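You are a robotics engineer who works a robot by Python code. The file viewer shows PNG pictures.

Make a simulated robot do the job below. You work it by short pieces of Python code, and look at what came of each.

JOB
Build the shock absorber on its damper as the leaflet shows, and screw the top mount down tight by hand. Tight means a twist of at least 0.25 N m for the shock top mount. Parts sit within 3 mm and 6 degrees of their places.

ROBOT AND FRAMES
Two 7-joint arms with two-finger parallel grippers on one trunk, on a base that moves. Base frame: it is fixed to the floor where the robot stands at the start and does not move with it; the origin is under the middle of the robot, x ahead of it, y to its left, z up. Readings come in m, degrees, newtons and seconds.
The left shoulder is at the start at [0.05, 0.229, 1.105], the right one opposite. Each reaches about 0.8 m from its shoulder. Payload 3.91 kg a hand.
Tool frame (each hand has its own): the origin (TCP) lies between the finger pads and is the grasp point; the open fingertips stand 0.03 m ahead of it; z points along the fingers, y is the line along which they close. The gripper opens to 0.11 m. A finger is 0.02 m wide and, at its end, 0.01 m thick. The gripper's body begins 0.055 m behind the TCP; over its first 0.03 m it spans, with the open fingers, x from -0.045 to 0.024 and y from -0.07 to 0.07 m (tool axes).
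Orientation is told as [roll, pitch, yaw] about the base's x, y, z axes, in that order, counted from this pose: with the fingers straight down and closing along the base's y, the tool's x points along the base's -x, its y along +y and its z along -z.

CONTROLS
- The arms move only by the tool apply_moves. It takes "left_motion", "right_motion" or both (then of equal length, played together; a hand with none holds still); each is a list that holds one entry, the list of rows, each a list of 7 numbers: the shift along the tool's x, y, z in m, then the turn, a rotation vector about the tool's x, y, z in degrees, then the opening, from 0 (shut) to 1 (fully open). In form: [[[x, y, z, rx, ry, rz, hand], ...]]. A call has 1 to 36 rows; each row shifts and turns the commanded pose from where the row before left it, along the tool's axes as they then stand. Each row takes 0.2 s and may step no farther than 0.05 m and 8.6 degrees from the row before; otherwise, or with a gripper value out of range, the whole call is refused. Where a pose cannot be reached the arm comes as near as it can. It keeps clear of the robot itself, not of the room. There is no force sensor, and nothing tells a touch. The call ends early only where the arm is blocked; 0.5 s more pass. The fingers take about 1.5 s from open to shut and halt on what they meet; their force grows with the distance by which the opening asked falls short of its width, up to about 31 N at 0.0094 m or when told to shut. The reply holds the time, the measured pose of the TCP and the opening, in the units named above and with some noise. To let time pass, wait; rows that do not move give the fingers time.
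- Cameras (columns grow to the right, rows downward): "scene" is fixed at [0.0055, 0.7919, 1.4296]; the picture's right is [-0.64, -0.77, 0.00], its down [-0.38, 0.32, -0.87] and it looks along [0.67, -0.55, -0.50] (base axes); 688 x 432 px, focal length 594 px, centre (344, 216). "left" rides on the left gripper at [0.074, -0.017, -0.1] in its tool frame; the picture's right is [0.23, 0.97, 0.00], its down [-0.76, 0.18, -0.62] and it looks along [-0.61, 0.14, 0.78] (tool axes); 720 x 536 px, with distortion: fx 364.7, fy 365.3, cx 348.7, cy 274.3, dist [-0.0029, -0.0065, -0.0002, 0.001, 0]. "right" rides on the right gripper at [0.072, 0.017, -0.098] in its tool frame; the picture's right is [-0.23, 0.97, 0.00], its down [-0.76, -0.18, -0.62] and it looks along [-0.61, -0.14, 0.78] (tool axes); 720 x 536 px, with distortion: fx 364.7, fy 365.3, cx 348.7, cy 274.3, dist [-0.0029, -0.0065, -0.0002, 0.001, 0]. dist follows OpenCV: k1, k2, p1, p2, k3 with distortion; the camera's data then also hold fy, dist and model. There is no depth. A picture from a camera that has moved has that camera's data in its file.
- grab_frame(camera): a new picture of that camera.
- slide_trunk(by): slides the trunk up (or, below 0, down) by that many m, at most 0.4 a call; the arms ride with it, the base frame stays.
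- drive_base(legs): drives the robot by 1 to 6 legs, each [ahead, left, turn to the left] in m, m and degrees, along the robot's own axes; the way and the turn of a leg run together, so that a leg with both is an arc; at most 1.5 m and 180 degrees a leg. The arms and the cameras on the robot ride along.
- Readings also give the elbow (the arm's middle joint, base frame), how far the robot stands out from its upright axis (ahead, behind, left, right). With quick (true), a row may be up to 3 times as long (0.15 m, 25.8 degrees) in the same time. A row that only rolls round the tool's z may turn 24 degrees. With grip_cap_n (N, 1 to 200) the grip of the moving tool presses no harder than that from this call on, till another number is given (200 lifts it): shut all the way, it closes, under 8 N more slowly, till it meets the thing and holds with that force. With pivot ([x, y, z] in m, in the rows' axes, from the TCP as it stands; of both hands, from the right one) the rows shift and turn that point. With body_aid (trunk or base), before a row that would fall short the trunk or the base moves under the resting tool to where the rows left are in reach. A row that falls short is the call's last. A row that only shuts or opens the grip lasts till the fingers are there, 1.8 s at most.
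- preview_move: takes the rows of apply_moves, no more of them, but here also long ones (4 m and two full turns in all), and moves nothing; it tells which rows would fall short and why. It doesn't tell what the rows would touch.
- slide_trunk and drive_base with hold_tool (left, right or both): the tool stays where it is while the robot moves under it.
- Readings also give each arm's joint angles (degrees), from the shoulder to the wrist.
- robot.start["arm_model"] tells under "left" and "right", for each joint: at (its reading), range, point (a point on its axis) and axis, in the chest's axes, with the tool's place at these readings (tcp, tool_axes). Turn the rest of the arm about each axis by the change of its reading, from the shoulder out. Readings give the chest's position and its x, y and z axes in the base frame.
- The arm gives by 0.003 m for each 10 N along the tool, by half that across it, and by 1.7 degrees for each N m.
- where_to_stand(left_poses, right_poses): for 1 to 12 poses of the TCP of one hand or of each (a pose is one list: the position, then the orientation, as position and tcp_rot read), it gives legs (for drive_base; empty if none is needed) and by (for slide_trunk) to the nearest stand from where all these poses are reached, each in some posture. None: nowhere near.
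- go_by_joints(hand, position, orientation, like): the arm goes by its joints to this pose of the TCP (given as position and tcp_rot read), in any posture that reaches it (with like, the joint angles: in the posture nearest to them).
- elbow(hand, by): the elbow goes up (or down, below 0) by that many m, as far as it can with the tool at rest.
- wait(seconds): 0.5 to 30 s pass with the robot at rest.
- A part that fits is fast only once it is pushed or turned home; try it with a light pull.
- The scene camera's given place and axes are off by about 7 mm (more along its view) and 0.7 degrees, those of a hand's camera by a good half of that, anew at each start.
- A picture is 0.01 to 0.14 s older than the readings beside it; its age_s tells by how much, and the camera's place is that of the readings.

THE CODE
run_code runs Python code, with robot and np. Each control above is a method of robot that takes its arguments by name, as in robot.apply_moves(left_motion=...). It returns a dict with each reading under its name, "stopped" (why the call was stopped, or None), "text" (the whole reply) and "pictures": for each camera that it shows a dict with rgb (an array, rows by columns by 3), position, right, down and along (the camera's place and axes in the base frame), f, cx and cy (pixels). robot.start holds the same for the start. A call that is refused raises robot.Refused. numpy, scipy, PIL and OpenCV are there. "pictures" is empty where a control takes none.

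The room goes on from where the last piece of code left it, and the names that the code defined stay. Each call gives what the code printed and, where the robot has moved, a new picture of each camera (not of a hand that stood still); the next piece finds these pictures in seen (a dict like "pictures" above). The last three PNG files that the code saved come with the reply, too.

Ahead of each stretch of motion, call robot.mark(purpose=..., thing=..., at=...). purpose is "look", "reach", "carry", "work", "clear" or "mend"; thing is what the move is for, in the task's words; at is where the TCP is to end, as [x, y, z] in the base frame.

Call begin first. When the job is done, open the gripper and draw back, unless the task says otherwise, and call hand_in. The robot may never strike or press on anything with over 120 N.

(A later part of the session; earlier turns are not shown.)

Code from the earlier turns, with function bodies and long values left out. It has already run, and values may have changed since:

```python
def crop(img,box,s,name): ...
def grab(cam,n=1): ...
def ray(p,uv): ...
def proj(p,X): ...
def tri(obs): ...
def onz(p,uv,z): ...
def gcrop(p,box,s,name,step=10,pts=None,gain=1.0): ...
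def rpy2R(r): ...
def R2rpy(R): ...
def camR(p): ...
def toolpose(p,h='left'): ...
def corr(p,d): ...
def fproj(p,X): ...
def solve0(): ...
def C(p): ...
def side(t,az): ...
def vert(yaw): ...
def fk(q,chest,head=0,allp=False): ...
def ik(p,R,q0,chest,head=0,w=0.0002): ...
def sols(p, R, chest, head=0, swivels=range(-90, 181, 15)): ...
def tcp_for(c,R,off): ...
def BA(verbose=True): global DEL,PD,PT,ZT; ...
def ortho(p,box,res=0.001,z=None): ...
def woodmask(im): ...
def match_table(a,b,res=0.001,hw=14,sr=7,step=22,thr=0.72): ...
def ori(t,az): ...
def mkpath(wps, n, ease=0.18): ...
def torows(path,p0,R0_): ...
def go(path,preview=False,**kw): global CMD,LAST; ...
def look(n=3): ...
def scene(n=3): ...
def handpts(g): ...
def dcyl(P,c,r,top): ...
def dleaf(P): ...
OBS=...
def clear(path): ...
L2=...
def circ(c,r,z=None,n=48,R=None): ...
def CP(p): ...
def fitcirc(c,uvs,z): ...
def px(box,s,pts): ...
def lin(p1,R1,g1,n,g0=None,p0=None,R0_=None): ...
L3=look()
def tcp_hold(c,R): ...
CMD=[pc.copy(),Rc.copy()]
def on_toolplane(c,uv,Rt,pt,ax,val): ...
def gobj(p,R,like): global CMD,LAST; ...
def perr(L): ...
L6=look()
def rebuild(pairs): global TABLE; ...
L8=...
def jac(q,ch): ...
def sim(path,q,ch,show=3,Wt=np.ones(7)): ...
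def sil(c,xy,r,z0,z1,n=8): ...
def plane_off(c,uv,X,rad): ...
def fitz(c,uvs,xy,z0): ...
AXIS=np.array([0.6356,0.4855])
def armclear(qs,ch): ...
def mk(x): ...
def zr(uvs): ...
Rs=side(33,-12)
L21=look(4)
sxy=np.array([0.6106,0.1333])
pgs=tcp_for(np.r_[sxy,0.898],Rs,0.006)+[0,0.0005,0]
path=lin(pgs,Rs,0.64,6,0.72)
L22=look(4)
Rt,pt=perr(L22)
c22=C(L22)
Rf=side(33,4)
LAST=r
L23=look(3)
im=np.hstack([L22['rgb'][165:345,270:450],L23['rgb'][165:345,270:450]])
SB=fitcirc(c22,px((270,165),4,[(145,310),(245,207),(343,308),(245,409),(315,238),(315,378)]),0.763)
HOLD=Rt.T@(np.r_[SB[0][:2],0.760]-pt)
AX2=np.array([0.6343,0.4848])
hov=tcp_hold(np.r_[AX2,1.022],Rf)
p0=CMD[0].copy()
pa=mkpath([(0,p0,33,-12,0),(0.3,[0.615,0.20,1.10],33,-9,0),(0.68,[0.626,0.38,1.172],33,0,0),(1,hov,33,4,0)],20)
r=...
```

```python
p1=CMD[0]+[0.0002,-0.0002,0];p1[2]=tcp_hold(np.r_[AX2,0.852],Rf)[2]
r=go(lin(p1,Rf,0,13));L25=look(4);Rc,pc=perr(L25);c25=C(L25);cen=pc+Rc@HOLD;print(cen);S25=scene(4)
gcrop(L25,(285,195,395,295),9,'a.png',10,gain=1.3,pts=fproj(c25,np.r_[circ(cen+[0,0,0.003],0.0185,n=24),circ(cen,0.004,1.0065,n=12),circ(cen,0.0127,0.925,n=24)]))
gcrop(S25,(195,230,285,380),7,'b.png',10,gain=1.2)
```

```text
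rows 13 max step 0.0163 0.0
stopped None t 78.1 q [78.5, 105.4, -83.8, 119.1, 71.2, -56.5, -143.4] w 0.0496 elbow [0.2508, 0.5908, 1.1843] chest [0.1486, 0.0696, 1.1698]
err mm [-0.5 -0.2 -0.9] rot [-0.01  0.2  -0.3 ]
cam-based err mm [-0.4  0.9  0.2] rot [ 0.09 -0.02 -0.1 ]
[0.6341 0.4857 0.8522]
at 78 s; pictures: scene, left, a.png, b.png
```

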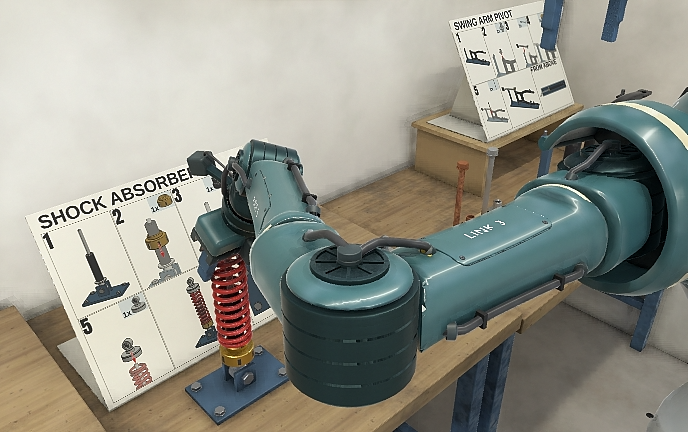

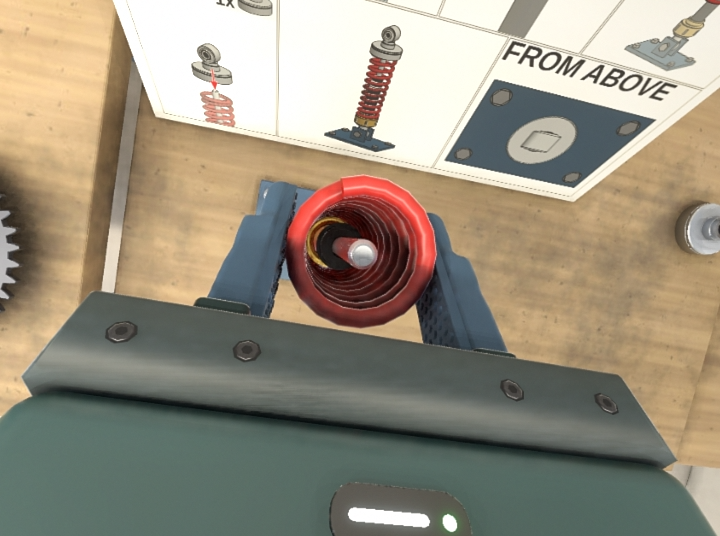

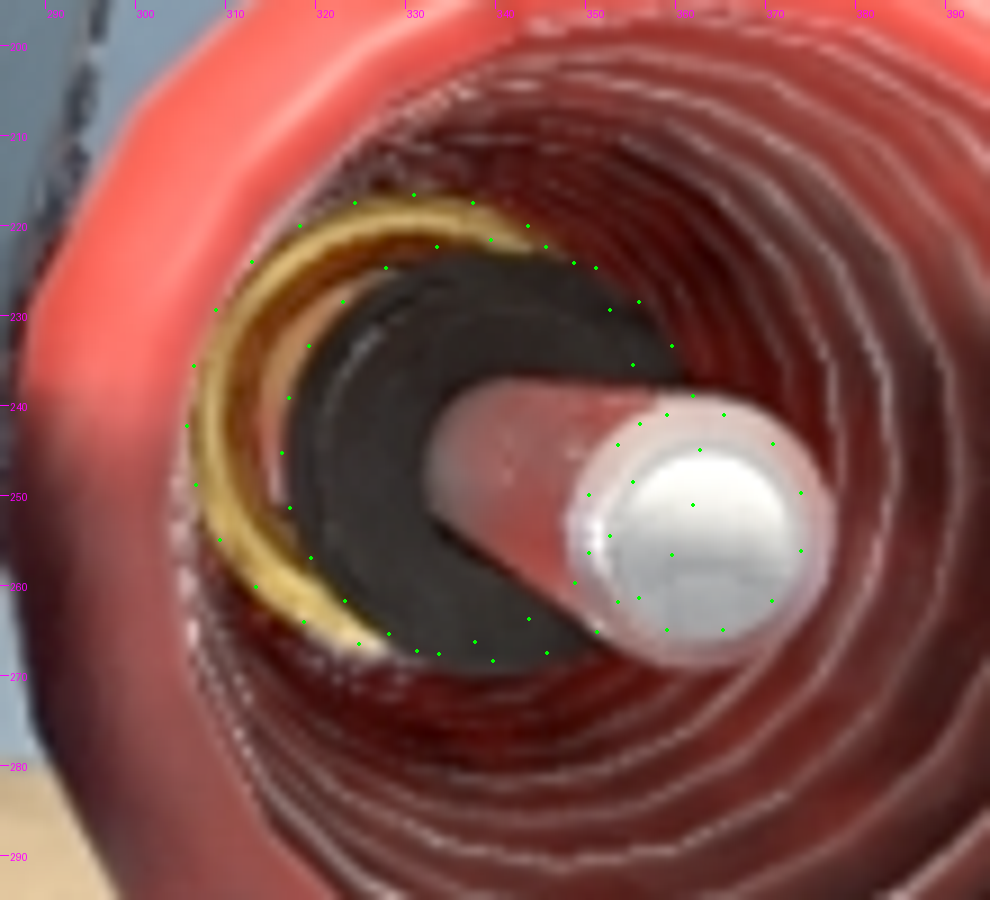

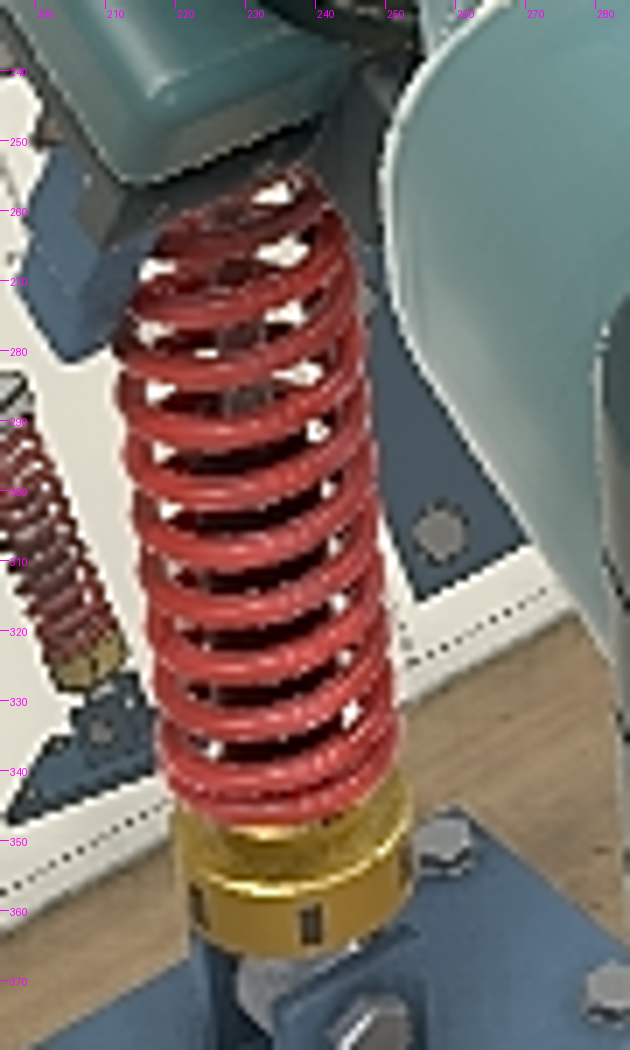

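```python
p1=CMD[0]+[-0.0003,-0.0003,0];p1[2]=tcp_hold(np.r_[AX2,0.8363],Rf)[2]
r=go(lin(p1,Rf,0,5));L26=look(4);Rc,pc=perr(L26);cen=pc+Rc@HOLD;print(cen);S26=scene(4)
im=np.hstack([L25['rgb'][165:345,270:450],L26['rgb'][165:345,270:450]]);gcrop(im,(0,0,360,180),4,'a.png',0)
gcrop(S26,(195,230,285,380),7,'b.png',10,gain=1.2)
```

```text
rows 5 max step 0.0039 0.0
stopped None t 79.4 q [77.2, 105.0, -85.4, 119.1, 69.0, -54.1, -141.6] w 0.0496 elbow [0.2521, 0.5959, 1.1842] chest [0.1486, 0.0696, 1.1698]
err mm [ 0.   0.6 -0.7] rot [-0.01  0.2  -0.3 ]
cam-based err mm [ 0.6 -0.2  1.7] rot [ 0.21 -0.02 -0.1 ]
[0.6348 0.4846 0.838 ]
at 79 s; pictures: scene, left, a.png, b.png
```

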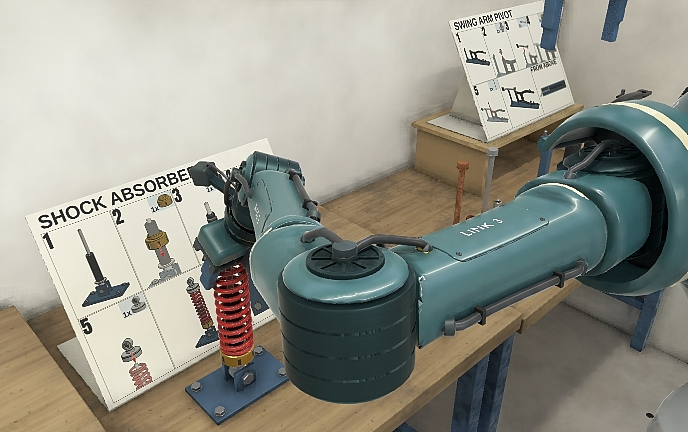

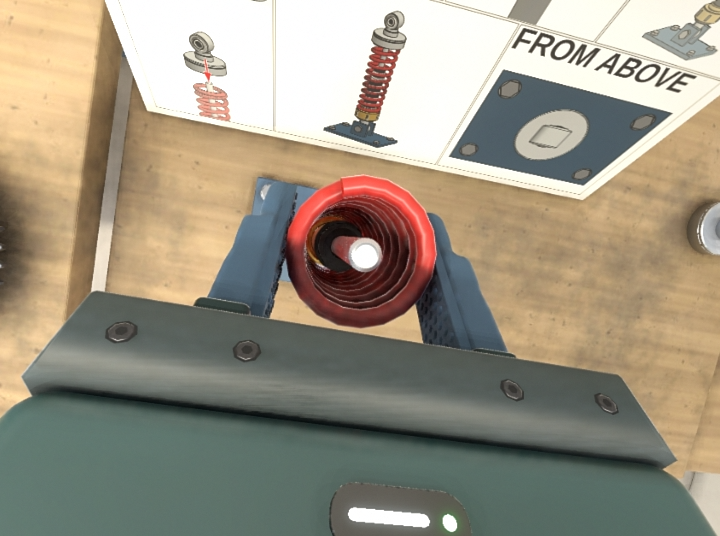

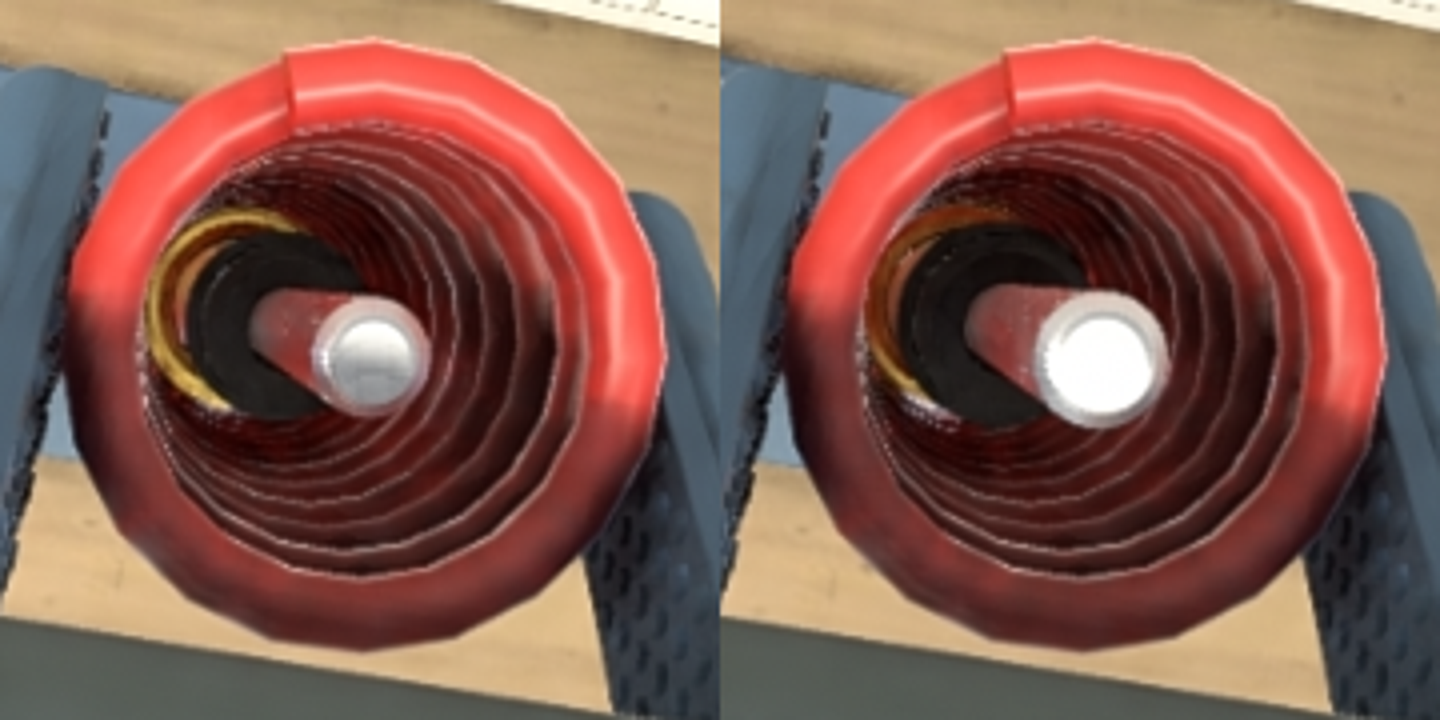

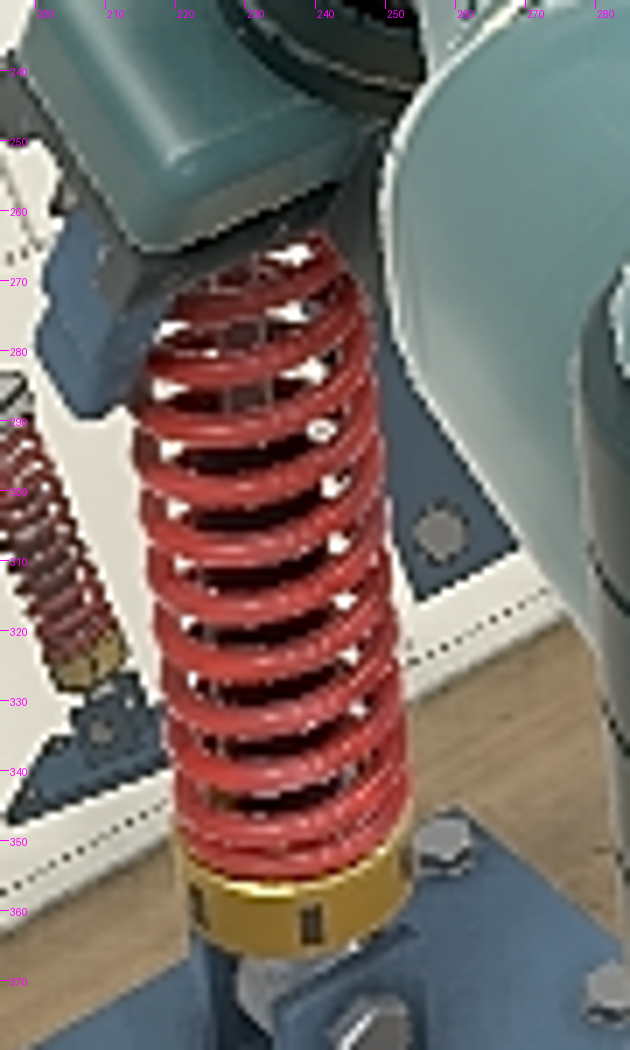

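```python
c21=C(L21);b=(335,15)
face=tri([(CP(L2),(547.4,58.7)),(CP(L3),(622.3,21.5)),(CP(L6),(630.3,156.5)),(c21,(380.6,53.2))]);print('face',face)
DISC21=px(b,10,[(178,490),(235,325),(350,200),(440,167),(790,345),(831,520),(790,690),(690,810),(500,868),(340,805),(220,670)])
for z in(0.772,0.774,0.776): print(z,fitcirc(c21,DISC21,z),fitcirc(CP(L2),px((480,25),9,[(196,470),(250,358),(380,313),(762,535),(802,660),(740,790),(620,826),(450,790),(296,686),(210,565)]),z))
ez=face[0][2]
for seg in ([(500,567),(700,541)],[(480,186),(680,161)]):
    a,b2=[onz(c21,uv,ez) for uv in px(b,10,seg)];print(a,b2,np.degrees(np.arctan2(*(a-b2)[1::-1])))
for seg in ([(665,108),(840,98)],[(640,481),(760,476)]):
    a,b2=[onz(CP(L2),uv,ez) for uv in px((480,25),9,seg)];print(a,b2,np.degrees(np.arctan2(*(a-b2)[1::-1])))
gcrop(L8,(600,85,720,205),8,'a.png',10)
gcrop(L23,(335,55,410,130),12,'b.png',10)
```

```text
face (array([0.7521, 0.0942, 0.7995]), [0.2, 1.6, 0.4, 1.6])
0.772 (array([0.7529, 0.0829, 0.0282]), np.float64(0.00062)) (array([0.7557, 0.0818, 0.0287]), np.float64(0.00052))
0.774 (array([0.7521, 0.0834, 0.0281]), np.float64(0.00062)) (array([0.7535, 0.0841, 0.0284]), np.float64(0.00052))
0.776 (array([0.7512, 0.0838, 0.0279]), np.float64(0.00061)) (array([0.7512, 0.0864, 0.0281]), np.float64(0.00051))
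[0.7372 0.0899 0.7995] [0.7397 0.0739 0.7995] 98.90656555407529
[0.7651 0.0914 0.7995] [0.7676 0.0756 0.7995] 99.21560019621099
[0.7744 0.0806 0.7995] [0.7776 0.0623 0.7995] 99.98668054625796
[0.7336 0.0985 0.7995] [0.7349 0.0872 0.7995] 96.61822659221924
at 79 s; pictures: a.png, b.png
```

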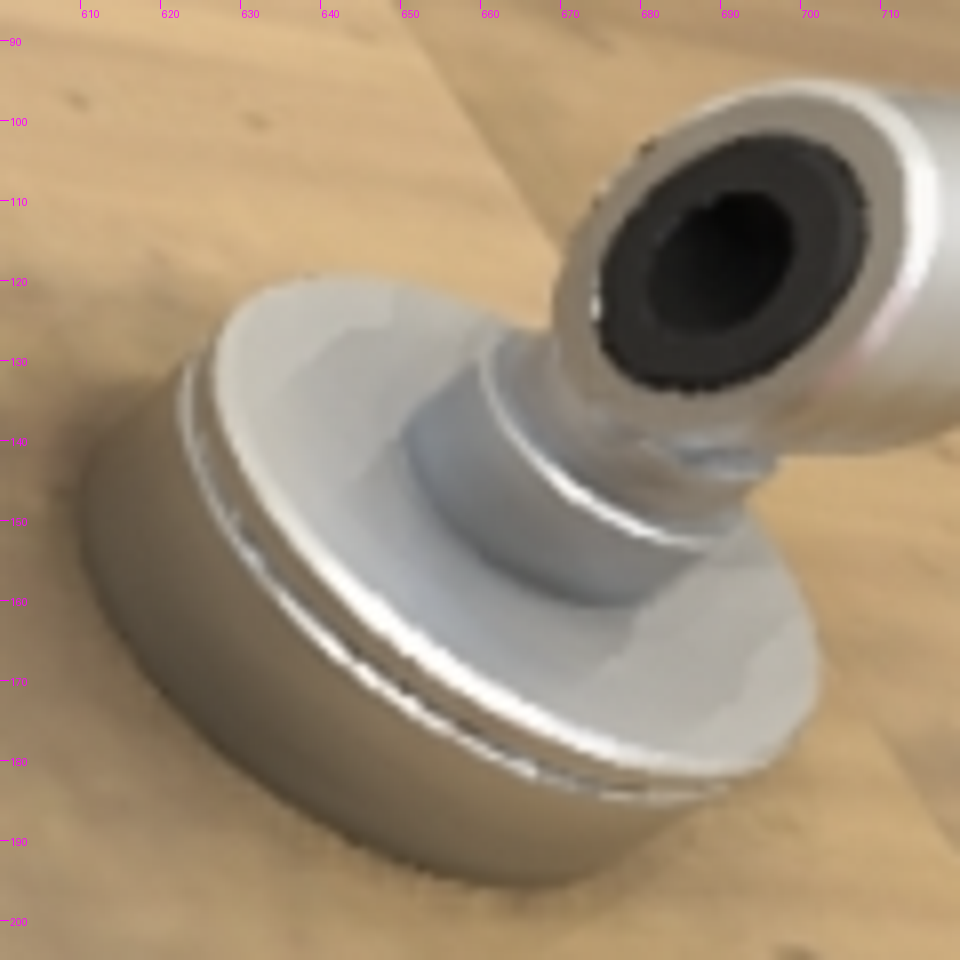

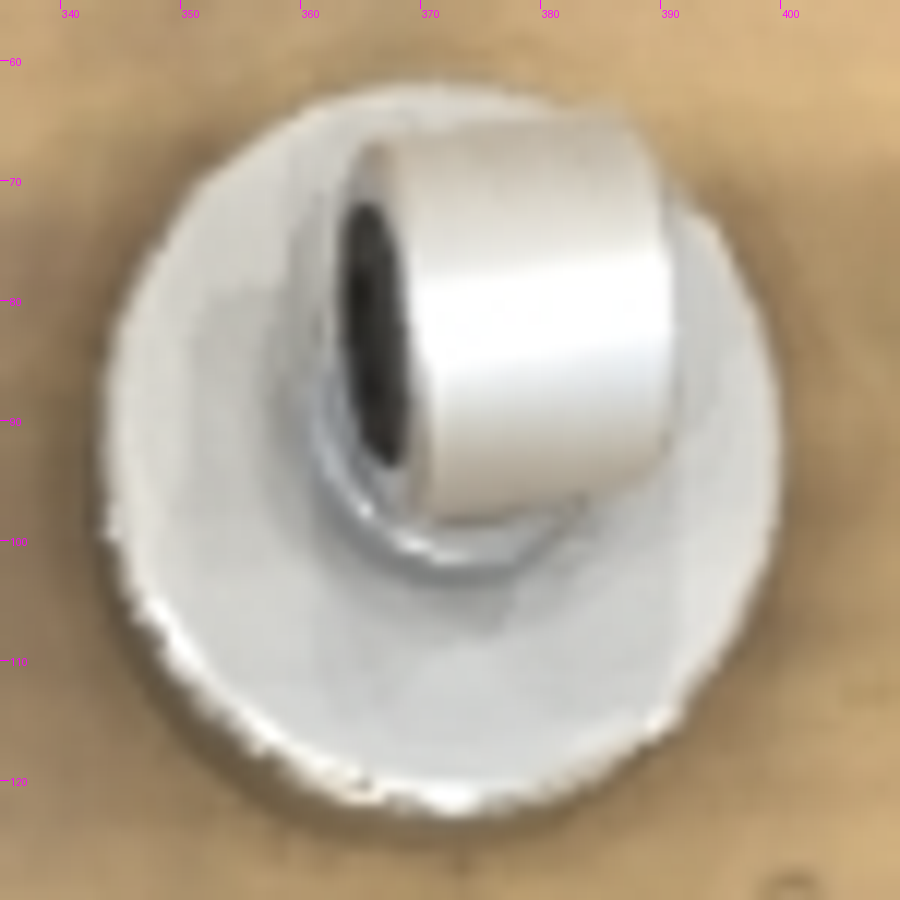

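```python
OBS.pop('spring');OBS['spr2']=(AXIS,0.025,0.998)
MNT=np.array([0.753,0.084]);OBS['mount']=(MNT,0.028,0.776);OBS['eye']=(MNT,0.016,0.813)
Rm=side(0,189);print(R2rpy(Rm));prem=np.r_[MNT,0.862]
p0=CMD[0].copy();rel=[(p0,Rf,0.72)]
path=mkpath([(0,p0,33,4,0.72),(0.16,p0+[-0.022,-0.002,0.07],29,10,0.72),(0.32,[0.625,0.39,1.065],18,42,0.65),(0.7,[0.725,0.15,0.98],3,138,0.5),(1,prem,0,189,0.45)],31)
print(clear(path[4:]),[clear([w])['spr2'] for w in path[:10]]);qs=sim(path,LAST['left_joint angles'],LAST['chest position']);print(armclear(qs,LAST['chest position']))
pg_=lin(np.r_[MNT,0.816],Rm,0.4,3,None,*path[-1][:2]);qs2=sim(pg_,qs[-1],LAST['chest position'])
pc_=mkpath([(0,np.r_[MNT,0.816],0,189,0),(0.25,[0.745,0.11,0.93],0,215,0),(0.7,[0.66,0.38,1.085],0,300,0),(1,np.r_[AX2,1.075],0,335,0)],26);print(clear([(p,R,0.2) for p,R,g in pc_]));qs3=sim(pc_,qs2[-1],LAST['chest position'])
tw=mkpath([(0,np.r_[AX2,1.06],0,335,0),(1,np.r_[AX2,1.055],0,20,0)],20);_=sim(tw,qs3[-1],LAST['chest position'],4)
r=go(rel+path,True)
```

```text
[0. 0. 9.]
{'rod': 0.034, 'body': 0.072, 'mount': 0.056, 'rust': 0.08, 'collar': 0.16, 'spr2': 0.019, 'eye': 0.022, 'leaf': 0.096, 'table': 0.073} [0.014, 0.015, 0.015, 0.015, 0.019, 0.026, 0.031, 0.031, 0.036, 0.044]
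3 [  79.  107.  -82.  121.   73.  -59. -143.] E [0.24 0.59 1.19] err 0.0
6 [  82.  106.  -74.  122.   78.  -72. -140.] E [0.24 0.59 1.19] err 0.0
9 [  82.   92.  -69.  121.   76.  -93. -113.] E [0.32 0.58 1.18] err 0.0
12 [  84.   72.  -69.  114.   79. -109.  -77.] E [0.42 0.54 1.17] err 0.0
15 [  83.   55.  -70.  100.   82. -113.  -42.] E [0.49 0.48 1.15] err 0.0
18 [  81.   41.  -70.   86.   80. -109.  -12.] E [0.53 0.41 1.14] err 0.0
21 [  78.   32.  -70.   76.   77. -103.   12.] E [0.54 0.37 1.12] err 0.0
24 [ 75.  26. -70.  69.  73. -98.  32.] E [0.54 0.34 1.1 ] err 0.0
27 [ 71.  20. -71.  61.  69. -92.  48.] E [0.54 0.31 1.08] err 0.0
30 [ 69.  18. -71.  57.  67. -89.  56.] E [0.54 0.3  1.07] err 0.0
31 [ 69.  17. -71.  56.  67. -89.  57.] E [0.54 0.29 1.07] err 0.0
max joint step [ 1.1  7.6  2.7  4.9  1.9  9.  13.2]
{'rod': 0.11, 'body': 0.162, 'mount': 0.216, 'rust': 0.118, 'collar': 0.23, 'spr2': 0.105, 'eye': 0.179, 'leaf': 0.152, 'rhand': 0.19}
3 [ 66.  15. -72.  51.  65. -83.  55.] E [0.53 0.28 1.05] err 0.0
max joint step [1.3 0.9 0.5 2.2 0.6 2.2 1. ]
{'rod': 0.041, 'body': 0.105, 'mount': 0.016, 'rust': 0.081, 'collar': 0.198, 'spr2': 0.047, 'eye': -0.002, 'leaf': 0.089, 'table': 0.033}
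3 [ 67.  17. -71.  55.  66. -87.  62.] E [0.54 0.29 1.06] err 0.0
6 [ 70.  22. -68.  64.  67. -95.  78.] E [0.54 0.32 1.08] err 0.0
9 [  73.   28.  -63.   73.   70. -102.   98.] E [0.54 0.35 1.09] err 0.0
12 [  73.   42.  -56.   87.   75. -111.  123.] E [0.52 0.42 1.11] err 0.0
15 [  75.   58.  -53.   95.   84. -115.  146.] E [0.47 0.49 1.14] err 0.0
18 [  75.   70.  -52.   96.   87. -115.  159.] E [0.43 0.54 1.15] err 0.0
21 [  73.   77.  -51.   95.   88. -113.  169.] E [0.39 0.56 1.16] err 0.0
24 [  68.   81.  -46.   91.   87. -112.  172.] E [0.37 0.57 1.16] err 0.0138
26 [  63.   81.  -42.   89.   85. -112.  172.] E [0.37 0.57 1.16] err 0.0202
max joint step [3.3 5.7 3.2 4.7 3.3 3.  8.7]
4 [  60.   83.  -43.   94.   88. -108.  128.] E [0.36 0.57 1.16] err 0.0
8 [  60.   83.  -43.   94.   88. -108.   55.] E [0.36 0.57 1.16] err 0.0
12 [  60.   84.  -43.   94.   88. -107.  -17.] E [0.36 0.57 1.16] err 0.0
16 [  60.   84.  -44.   94.   88. -107.  -90.] E [0.36 0.57 1.16] err 0.0
20 [  60.   84.  -44.   94.   88. -107. -138.] E [0.36 0.57 1.16] err 0.0
max joint step [ 2.9  2.   1.   5.4  2.5  3.8 18.1]
rows 32 max step 0.0309 10.3
every row is in reach
at 79 s; pictures: scene
```

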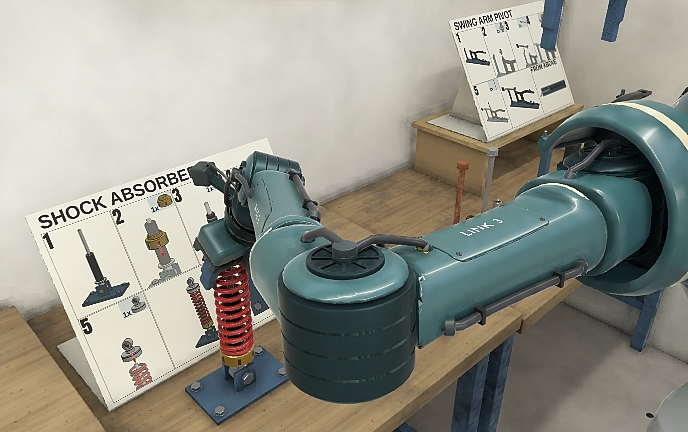

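```python
path=mkpath([(0,p0,33,4,0.72),(0.15,p0+[-0.022,-0.002,0.068],30,14,0.72),(0.31,[0.625,0.39,1.05],20,46,0.65),(0.7,[0.725,0.15,0.96],4,128,0.5),(1,prem,0,189,0.45)],33)
print(clear(path[4:]),[clear([w])['spr2'] for w in path[:12]]);qs=sim(path,LAST['left_joint angles'],LAST['chest position'],0);print(qs[:,5].min())
rows=np.array(torows(rel+path,*CMD))
if np.linalg.norm(rows[:,3:6],axis=1).max()<8.55 and 'every row' in go(rel+path,True)['text']:
    robot.mark(purpose='reach',thing='shock top mount',at=[float(MNT[0]),float(MNT[1]),0.816])
    r=go(rel+path);L27=look(4);perr(L27);S27=scene(5)
    gcrop(S27,(195,230,285,380),7,'a.png',10,pts=fproj(C(S27),np.r_[circ(AX2,0.0248,0.993,24),circ(AX2,0.0248,0.84,24)]))
    gcrop(L27,(270,200,420,340),7,'b.png',10)
```

```text
{'rod': 0.026, 'body': 0.072, 'mount': 0.056, 'rust': 0.08, 'collar': 0.16, 'spr2': 0.018, 'eye': 0.022, 'leaf': 0.096, 'table': 0.073} [0.014, 0.015, 0.015, 0.015, 0.018, 0.024, 0.027, 0.024, 0.024, 0.03, 0.042, 0.06]
max joint step [ 1.   7.2  2.6  4.6  1.4  8.  11.9]
-111.40910822745224
rows 34 max step 0.0284 8.5
rows 34 max step 0.0284 8.5
every row is in reach
rows 34 max step 0.0284 8.5
stopped None t 87.1 q [73.8, 18.7, -81.4, 56.4, 75.7, -84.3, 58.6] w 0.0495 elbow [0.5454, 0.2996, 1.0891] chest [0.1487, 0.0685, 1.1696]
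err mm [ 0.3 -1.5  1.3] rot [-0.03  0.2  -0.  ]
cam-based err mm [-0.6 -0.7  1.7] rot [-0.23  0.19  0.03]
at 87 s; pictures: scene, left, a.png, b.png
```

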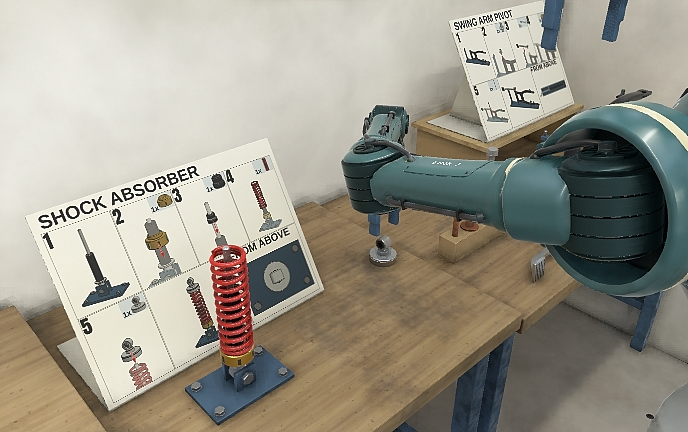

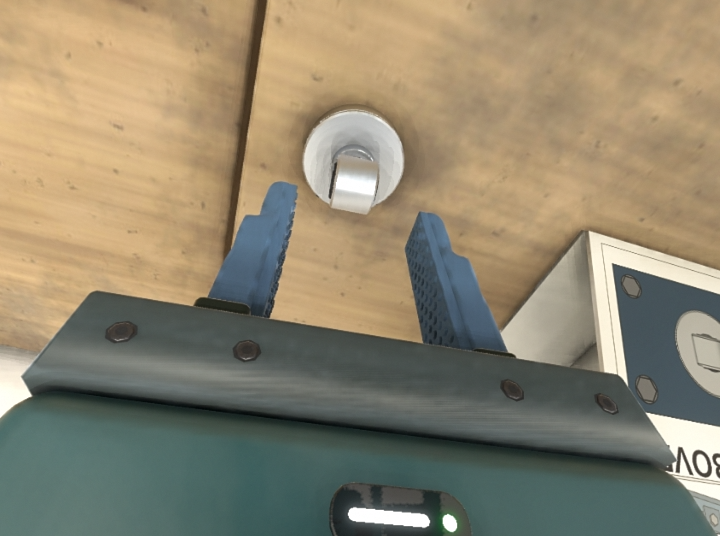

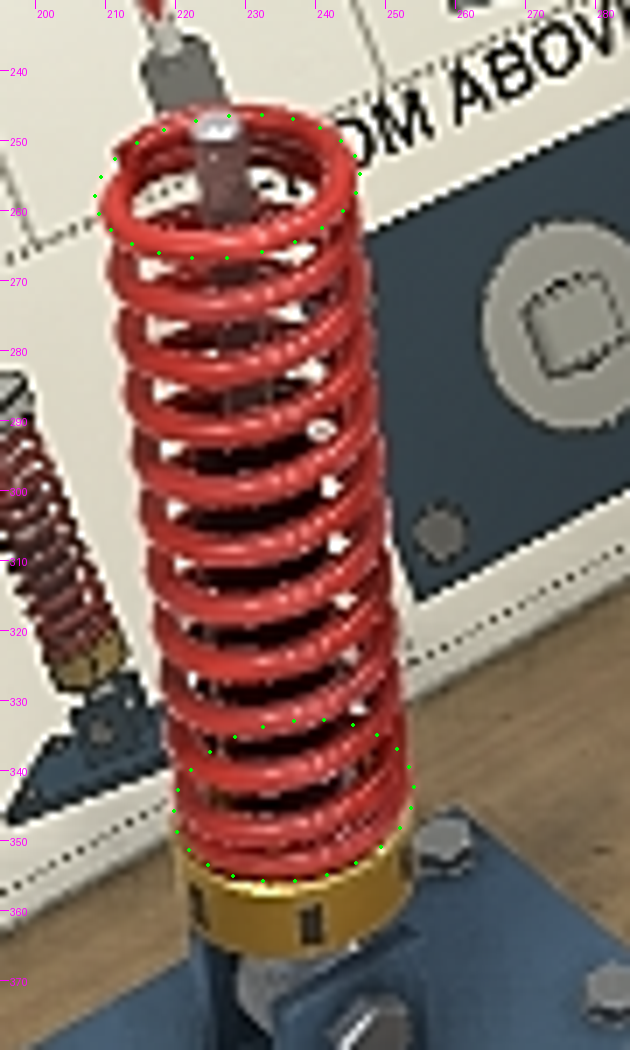

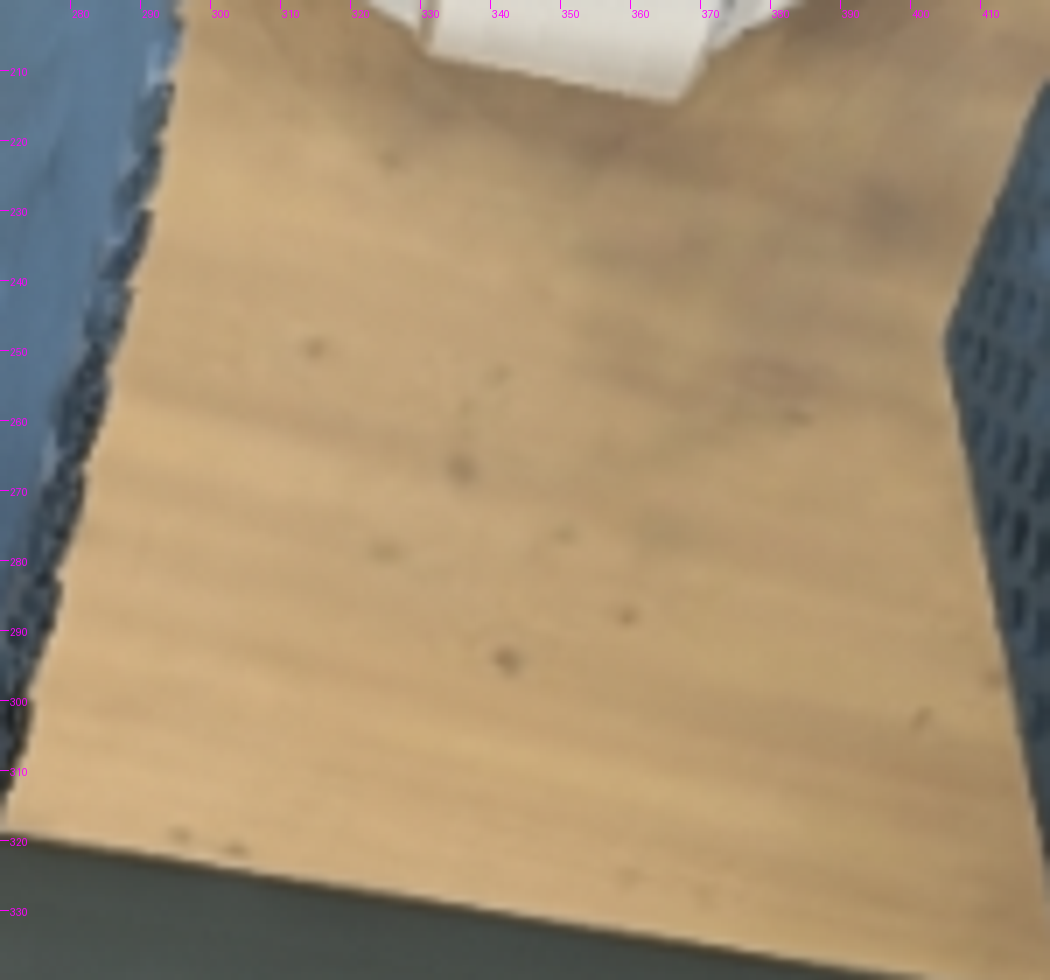

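```python
c27=C(L27)
e=np.array([np.cos(np.radians(99)),np.sin(np.radians(99)),0]);Re_=np.stack([np.cross(e,[0,0,1.]),[0,0,1.],e],1)
def mountpts(xy,dz=0,Re_=Re_,ez=0.80,hw=0.0095,er=0.013):
    c=np.r_[xy,ez+dz]
    return np.r_[circ(xy,0.028,0.774+dz,36),circ(xy,0.028,0.760+dz,36),circ(c+Re_[:,2]*hw,er,n=20,R=Re_),circ(c-Re_[:,2]*hw,er,n=20,R=Re_)]
gcrop(L27,(295,95,415,225),8,'a.png',10,pts=fproj(c27,mountpts(MNT)))
```

```text
at 87 s; pictures: a.png
```

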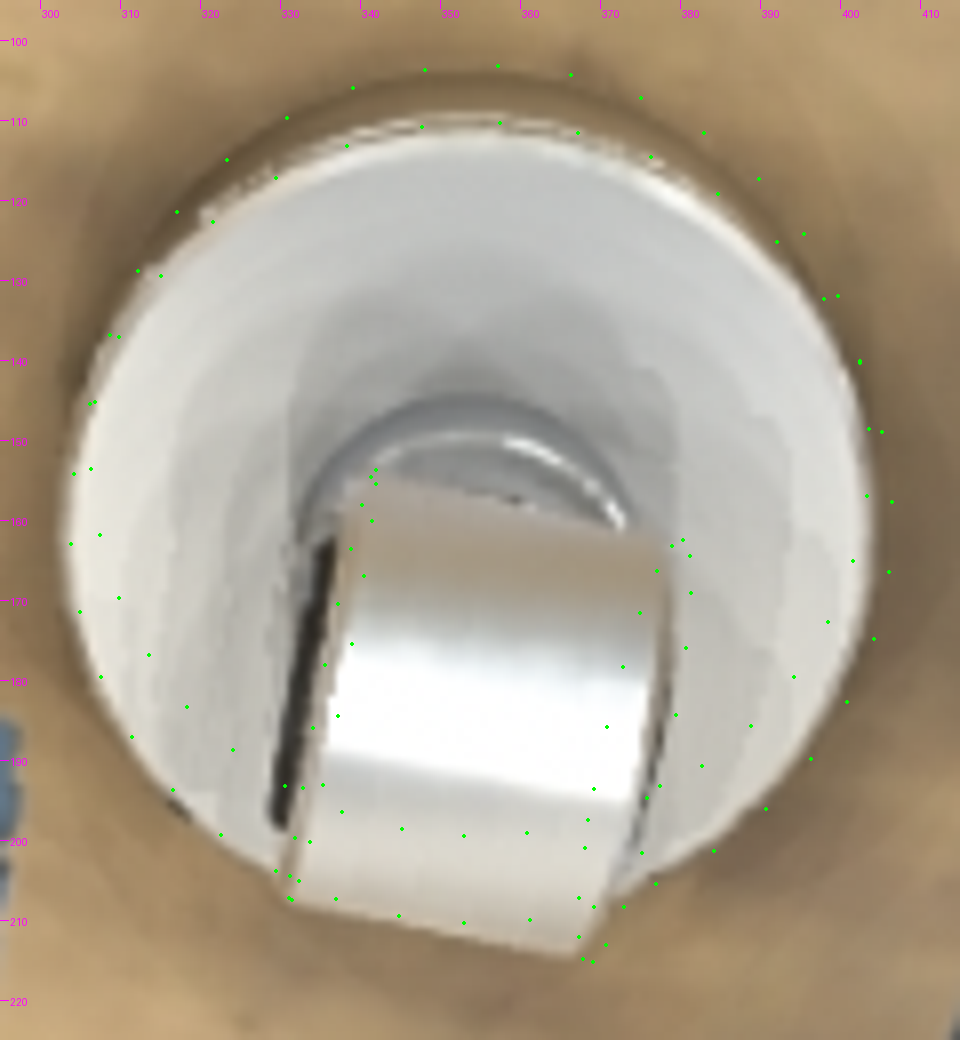

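```python
D27=px((295,95),8,[(62,540),(95,385),(200,225),(340,148),(480,125),(640,165),(790,290),(850,400),(875,530),(845,700),(750,820),(640,885),(230,848),(130,745),(80,650)])
for z in(0.773,0.7745,0.776): print(z,fitcirc(c27,D27,z))
mxy=fitcirc(c27,D27,0.7745)[0][:2]
Rc,pc=toolpose(L27);bias=np.array([-0.0002,-0.0009,0.001])
pgm=np.r_[mxy,0.8165]-bias
path=lin(pgm,Rm,0.36,5,0.45)
r=go(path+[(pgm,Rm,0.36),(pgm,Rm,0.0)]);L28=look(4);Rt,pt=perr(L28);c28=C(L28)
gcrop(L28,(280,125,440,300),6,'a.png',10,pts=fproj(c28,mountpts(mxy)))
```

```text
0.773 (array([0.7539, 0.0835, 0.028 ]), np.float64(0.00058))
0.7745 (array([0.7533, 0.0833, 0.0278]), np.float64(0.00058))
0.776 (array([0.7528, 0.0831, 0.0275]), np.float64(0.00058))
rows 7 max step 0.0115 0.0
stopped None t 89.2 q [69.7, 15.8, -82.1, 50.5, 73.3, -79.6, 56.2] w 0.0217 elbow [0.54, 0.2864, 1.0662] chest [0.1487, 0.0685, 1.1696]
err mm [-0.6 -1.7 -0.2] rot [ 0.38  0.16 -0.  ]
cam-based err mm [ 0.4 -2.2  1.8] rot [ 0.22  0.06 -0.02]
at 89 s; pictures: scene, left, a.png
```

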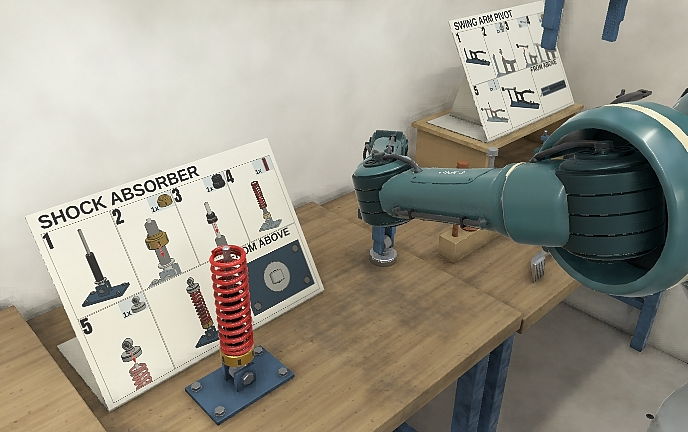

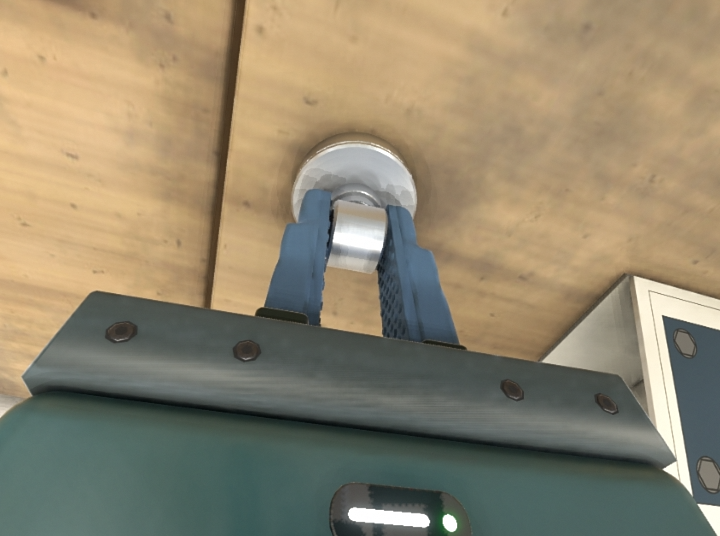

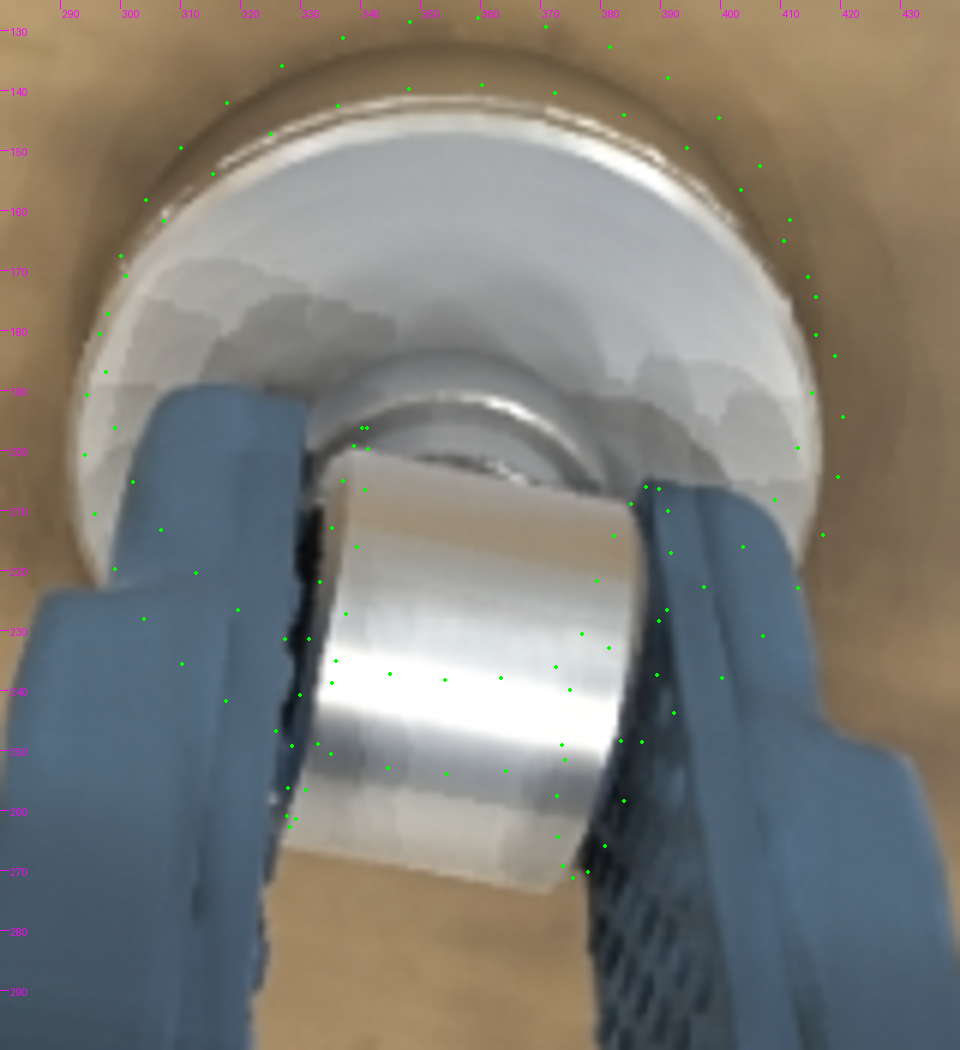

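```python
def toolcam(L):
    c=C(L);Rt,pt=toolpose(L);q=dict(c);q['position']=Rt.T@(c['position']-pt)
    for k in('right','down','along'): q[k]=Rt.T@c[k]
    return q
TC=toolcam(L28)
D28=px((280,125),6,[(67,470),(85,345),(150,235),(260,155),(440,108),(600,135),(720,210),(795,310),(823,450),(805,560),(90,570)])
for z in(0.039,0.040,0.041,0.042,0.043): print(z,fitcirc(TC,D28,z))
FOOT28=px((280,125),6,[(110,215),(200,115),(310,58),(440,40),(570,62),(680,125)])
for z in(0.054,0.056,0.058): print('foot',z,fitcirc(TC,FOOT28,z))
# eye silhouette: the two tangent planes fix a ray through the eye's axis
def eye_line(uvA,uvB):
    ds=[]
    for uv in(uvA,uvB):
        o,d=ray(TC,uv);ds.append(np.arctan2(d[0],d[2]))
    mid=np.mean(ds);half=abs(ds[0]-ds[1])/2
    return o,mid,half
o,mid,half=eye_line(*px((280,125),6,[(480,473),(415,870)]))
for er in(0.0125,0.013,0.0135): D=er/np.sin(half);print(er,o[0]+D*np.sin(mid),o[2]+D*np.cos(mid))
```

```text
0.039 (array([ 0.0007, -0.0003,  0.0274]), np.float64(0.00016))
0.04 (array([ 0.0001, -0.0002,  0.0276]), np.float64(0.00016))
0.041 (array([-0.0004, -0.    ,  0.0278]), np.float64(0.00017))
0.042 (array([-0.0009,  0.0001,  0.0279]), np.float64(0.00017))
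0.043 (array([-0.0014,  0.0002,  0.0281]), np.float64(0.00017))
foot 0.054 (array([-0.0014, -0.0007,  0.0289]), np.float64(8e-05))
foot 0.056 (array([-0.0024, -0.0005,  0.0293]), np.float64(8e-05))
foot 0.058 (array([-0.0033, -0.0003,  0.0296]), np.float64(9e-05))
0.0125 0.0016765730315919242 0.012619832167324055
0.013 -0.0012432696681542038 0.01726251101848468
0.0135 -0.004163112367900346 0.021905189869645347
at 89 s; pictures: none, as the robot has not moved
```

```python
HOLD=np.array([-0.0005,0,0.056]);AZ0=318
Rw=side(0,AZ0);stop=np.r_[AX2,1.076]+Rw@np.array([0,0.052,0]);print(stop)
p0=CMD[0].copy()
pa=mkpath([(0,p0,0,189,0),(0.16,p0+[-0.002,0.004,0.055],0,198,0),(0.55,[0.68,0.25,0.985],0,258,0),(0.85,[0.613,0.40,1.068],0,302,0),(1,stop,0,AZ0,0)],28)
print(clear([(p,R,0.2) for p,R,g in pa[4:]]));qs=sim(pa,LAST['left_joint angles'],LAST['chest position'],4)
print('disc to spring',min(dcyl(circ(p+R@HOLD,0.028),*OBS['spr2']) for p,R,g in pa))
_=sim(lin(np.r_[AX2,1.06],Rw,0,4,None,*pa[-1][:2]),qs[-1],LAST['chest position'],4)
r=go(pa,True)
if 'every row' in r['text']:
    robot.mark(purpose='carry',thing='shock top mount',at=[float(AX2[0]),float(AX2[1]),1.06])
    r=go(pa);L29=look(5);Rc,pc=perr(L29);c29=C(L29)
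    uv=fproj(c29,np.r_[AX2,1.0065])[0];print(uv)
    gcrop(L29,(int(uv[0])-65,int(uv[1])-75,int(uv[0])+75,int(uv[1])+55),7.5,'a.png',10,pts=fproj(c29,np.r_[circ(AX2,0.004,1.0065,12),circ(AX2,0.0248,0.993,36)]))
    gcrop(np.hstack([L28['rgb'][125:300,280:440],L29['rgb'][125:300,280:440]]),(0,0,320,175),4.5,'b.png',0)
```

```text
[0.5995 0.4462 1.076 ]
{'rod': 0.05, 'body': 0.108, 'mount': 0.055, 'rust': 0.086, 'collar': 0.194, 'spr2': 0.049, 'eye': 0.018, 'leaf': 0.094, 'table': 0.072}
4 [ 72.  18. -81.  55.  74. -83.  62.] E [0.54 0.3  1.08] err 0.0
8 [ 75.  25. -78.  66.  76. -89.  81.] E [0.54 0.33 1.1 ] err 0.0
12 [ 75.  41. -74.  85.  78. -95. 110.] E [0.52 0.41 1.11] err 0.0
16 [  76.   57.  -69.   99.   84. -100.  135.] E [0.48 0.49 1.13] err 0.0
20 [  79.   73.  -64.  106.   91. -106.  153.] E [0.41 0.54 1.16] err 0.0
24 [  80.   84.  -62.  107.   94. -108.  164.] E [0.36 0.57 1.17] err 0.0
28 [  80.   87.  -62.  105.   95. -108.  169.] E [0.34 0.58 1.17] err 0.0
max joint step [1.  4.4 1.3 5.  1.9 1.6 7.6]
disc to spring 0.022004255687893902
4 [  79.   85.  -63.   94.   90. -106.  159.] E [0.36 0.57 1.17] err 0.0
max joint step [0.4 0.8 0.4 3.5 1.3 0.6 2.9]
rows 28 max step 0.0282 7.3
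every row is in reach
rows 28 max step 0.0282 7.3
stopped None t 95.1 q [78.0, 86.8, -59.5, 105.2, 94.4, -108.2, 169.1] w 0.0217 elbow [0.346, 0.5742, 1.1722] chest [0.149, 0.0678, 1.1697]
err mm [ 1.4 -1.7  0.4] rot [ 0.13  0.29 -0.1 ]
cam-based err mm [ 1.  -0.1  0.3] rot [ 0.09  0.15 -0.16]
[250.5613 156.8622]
at 95 s; pictures: scene, left, a.png, b.png
```

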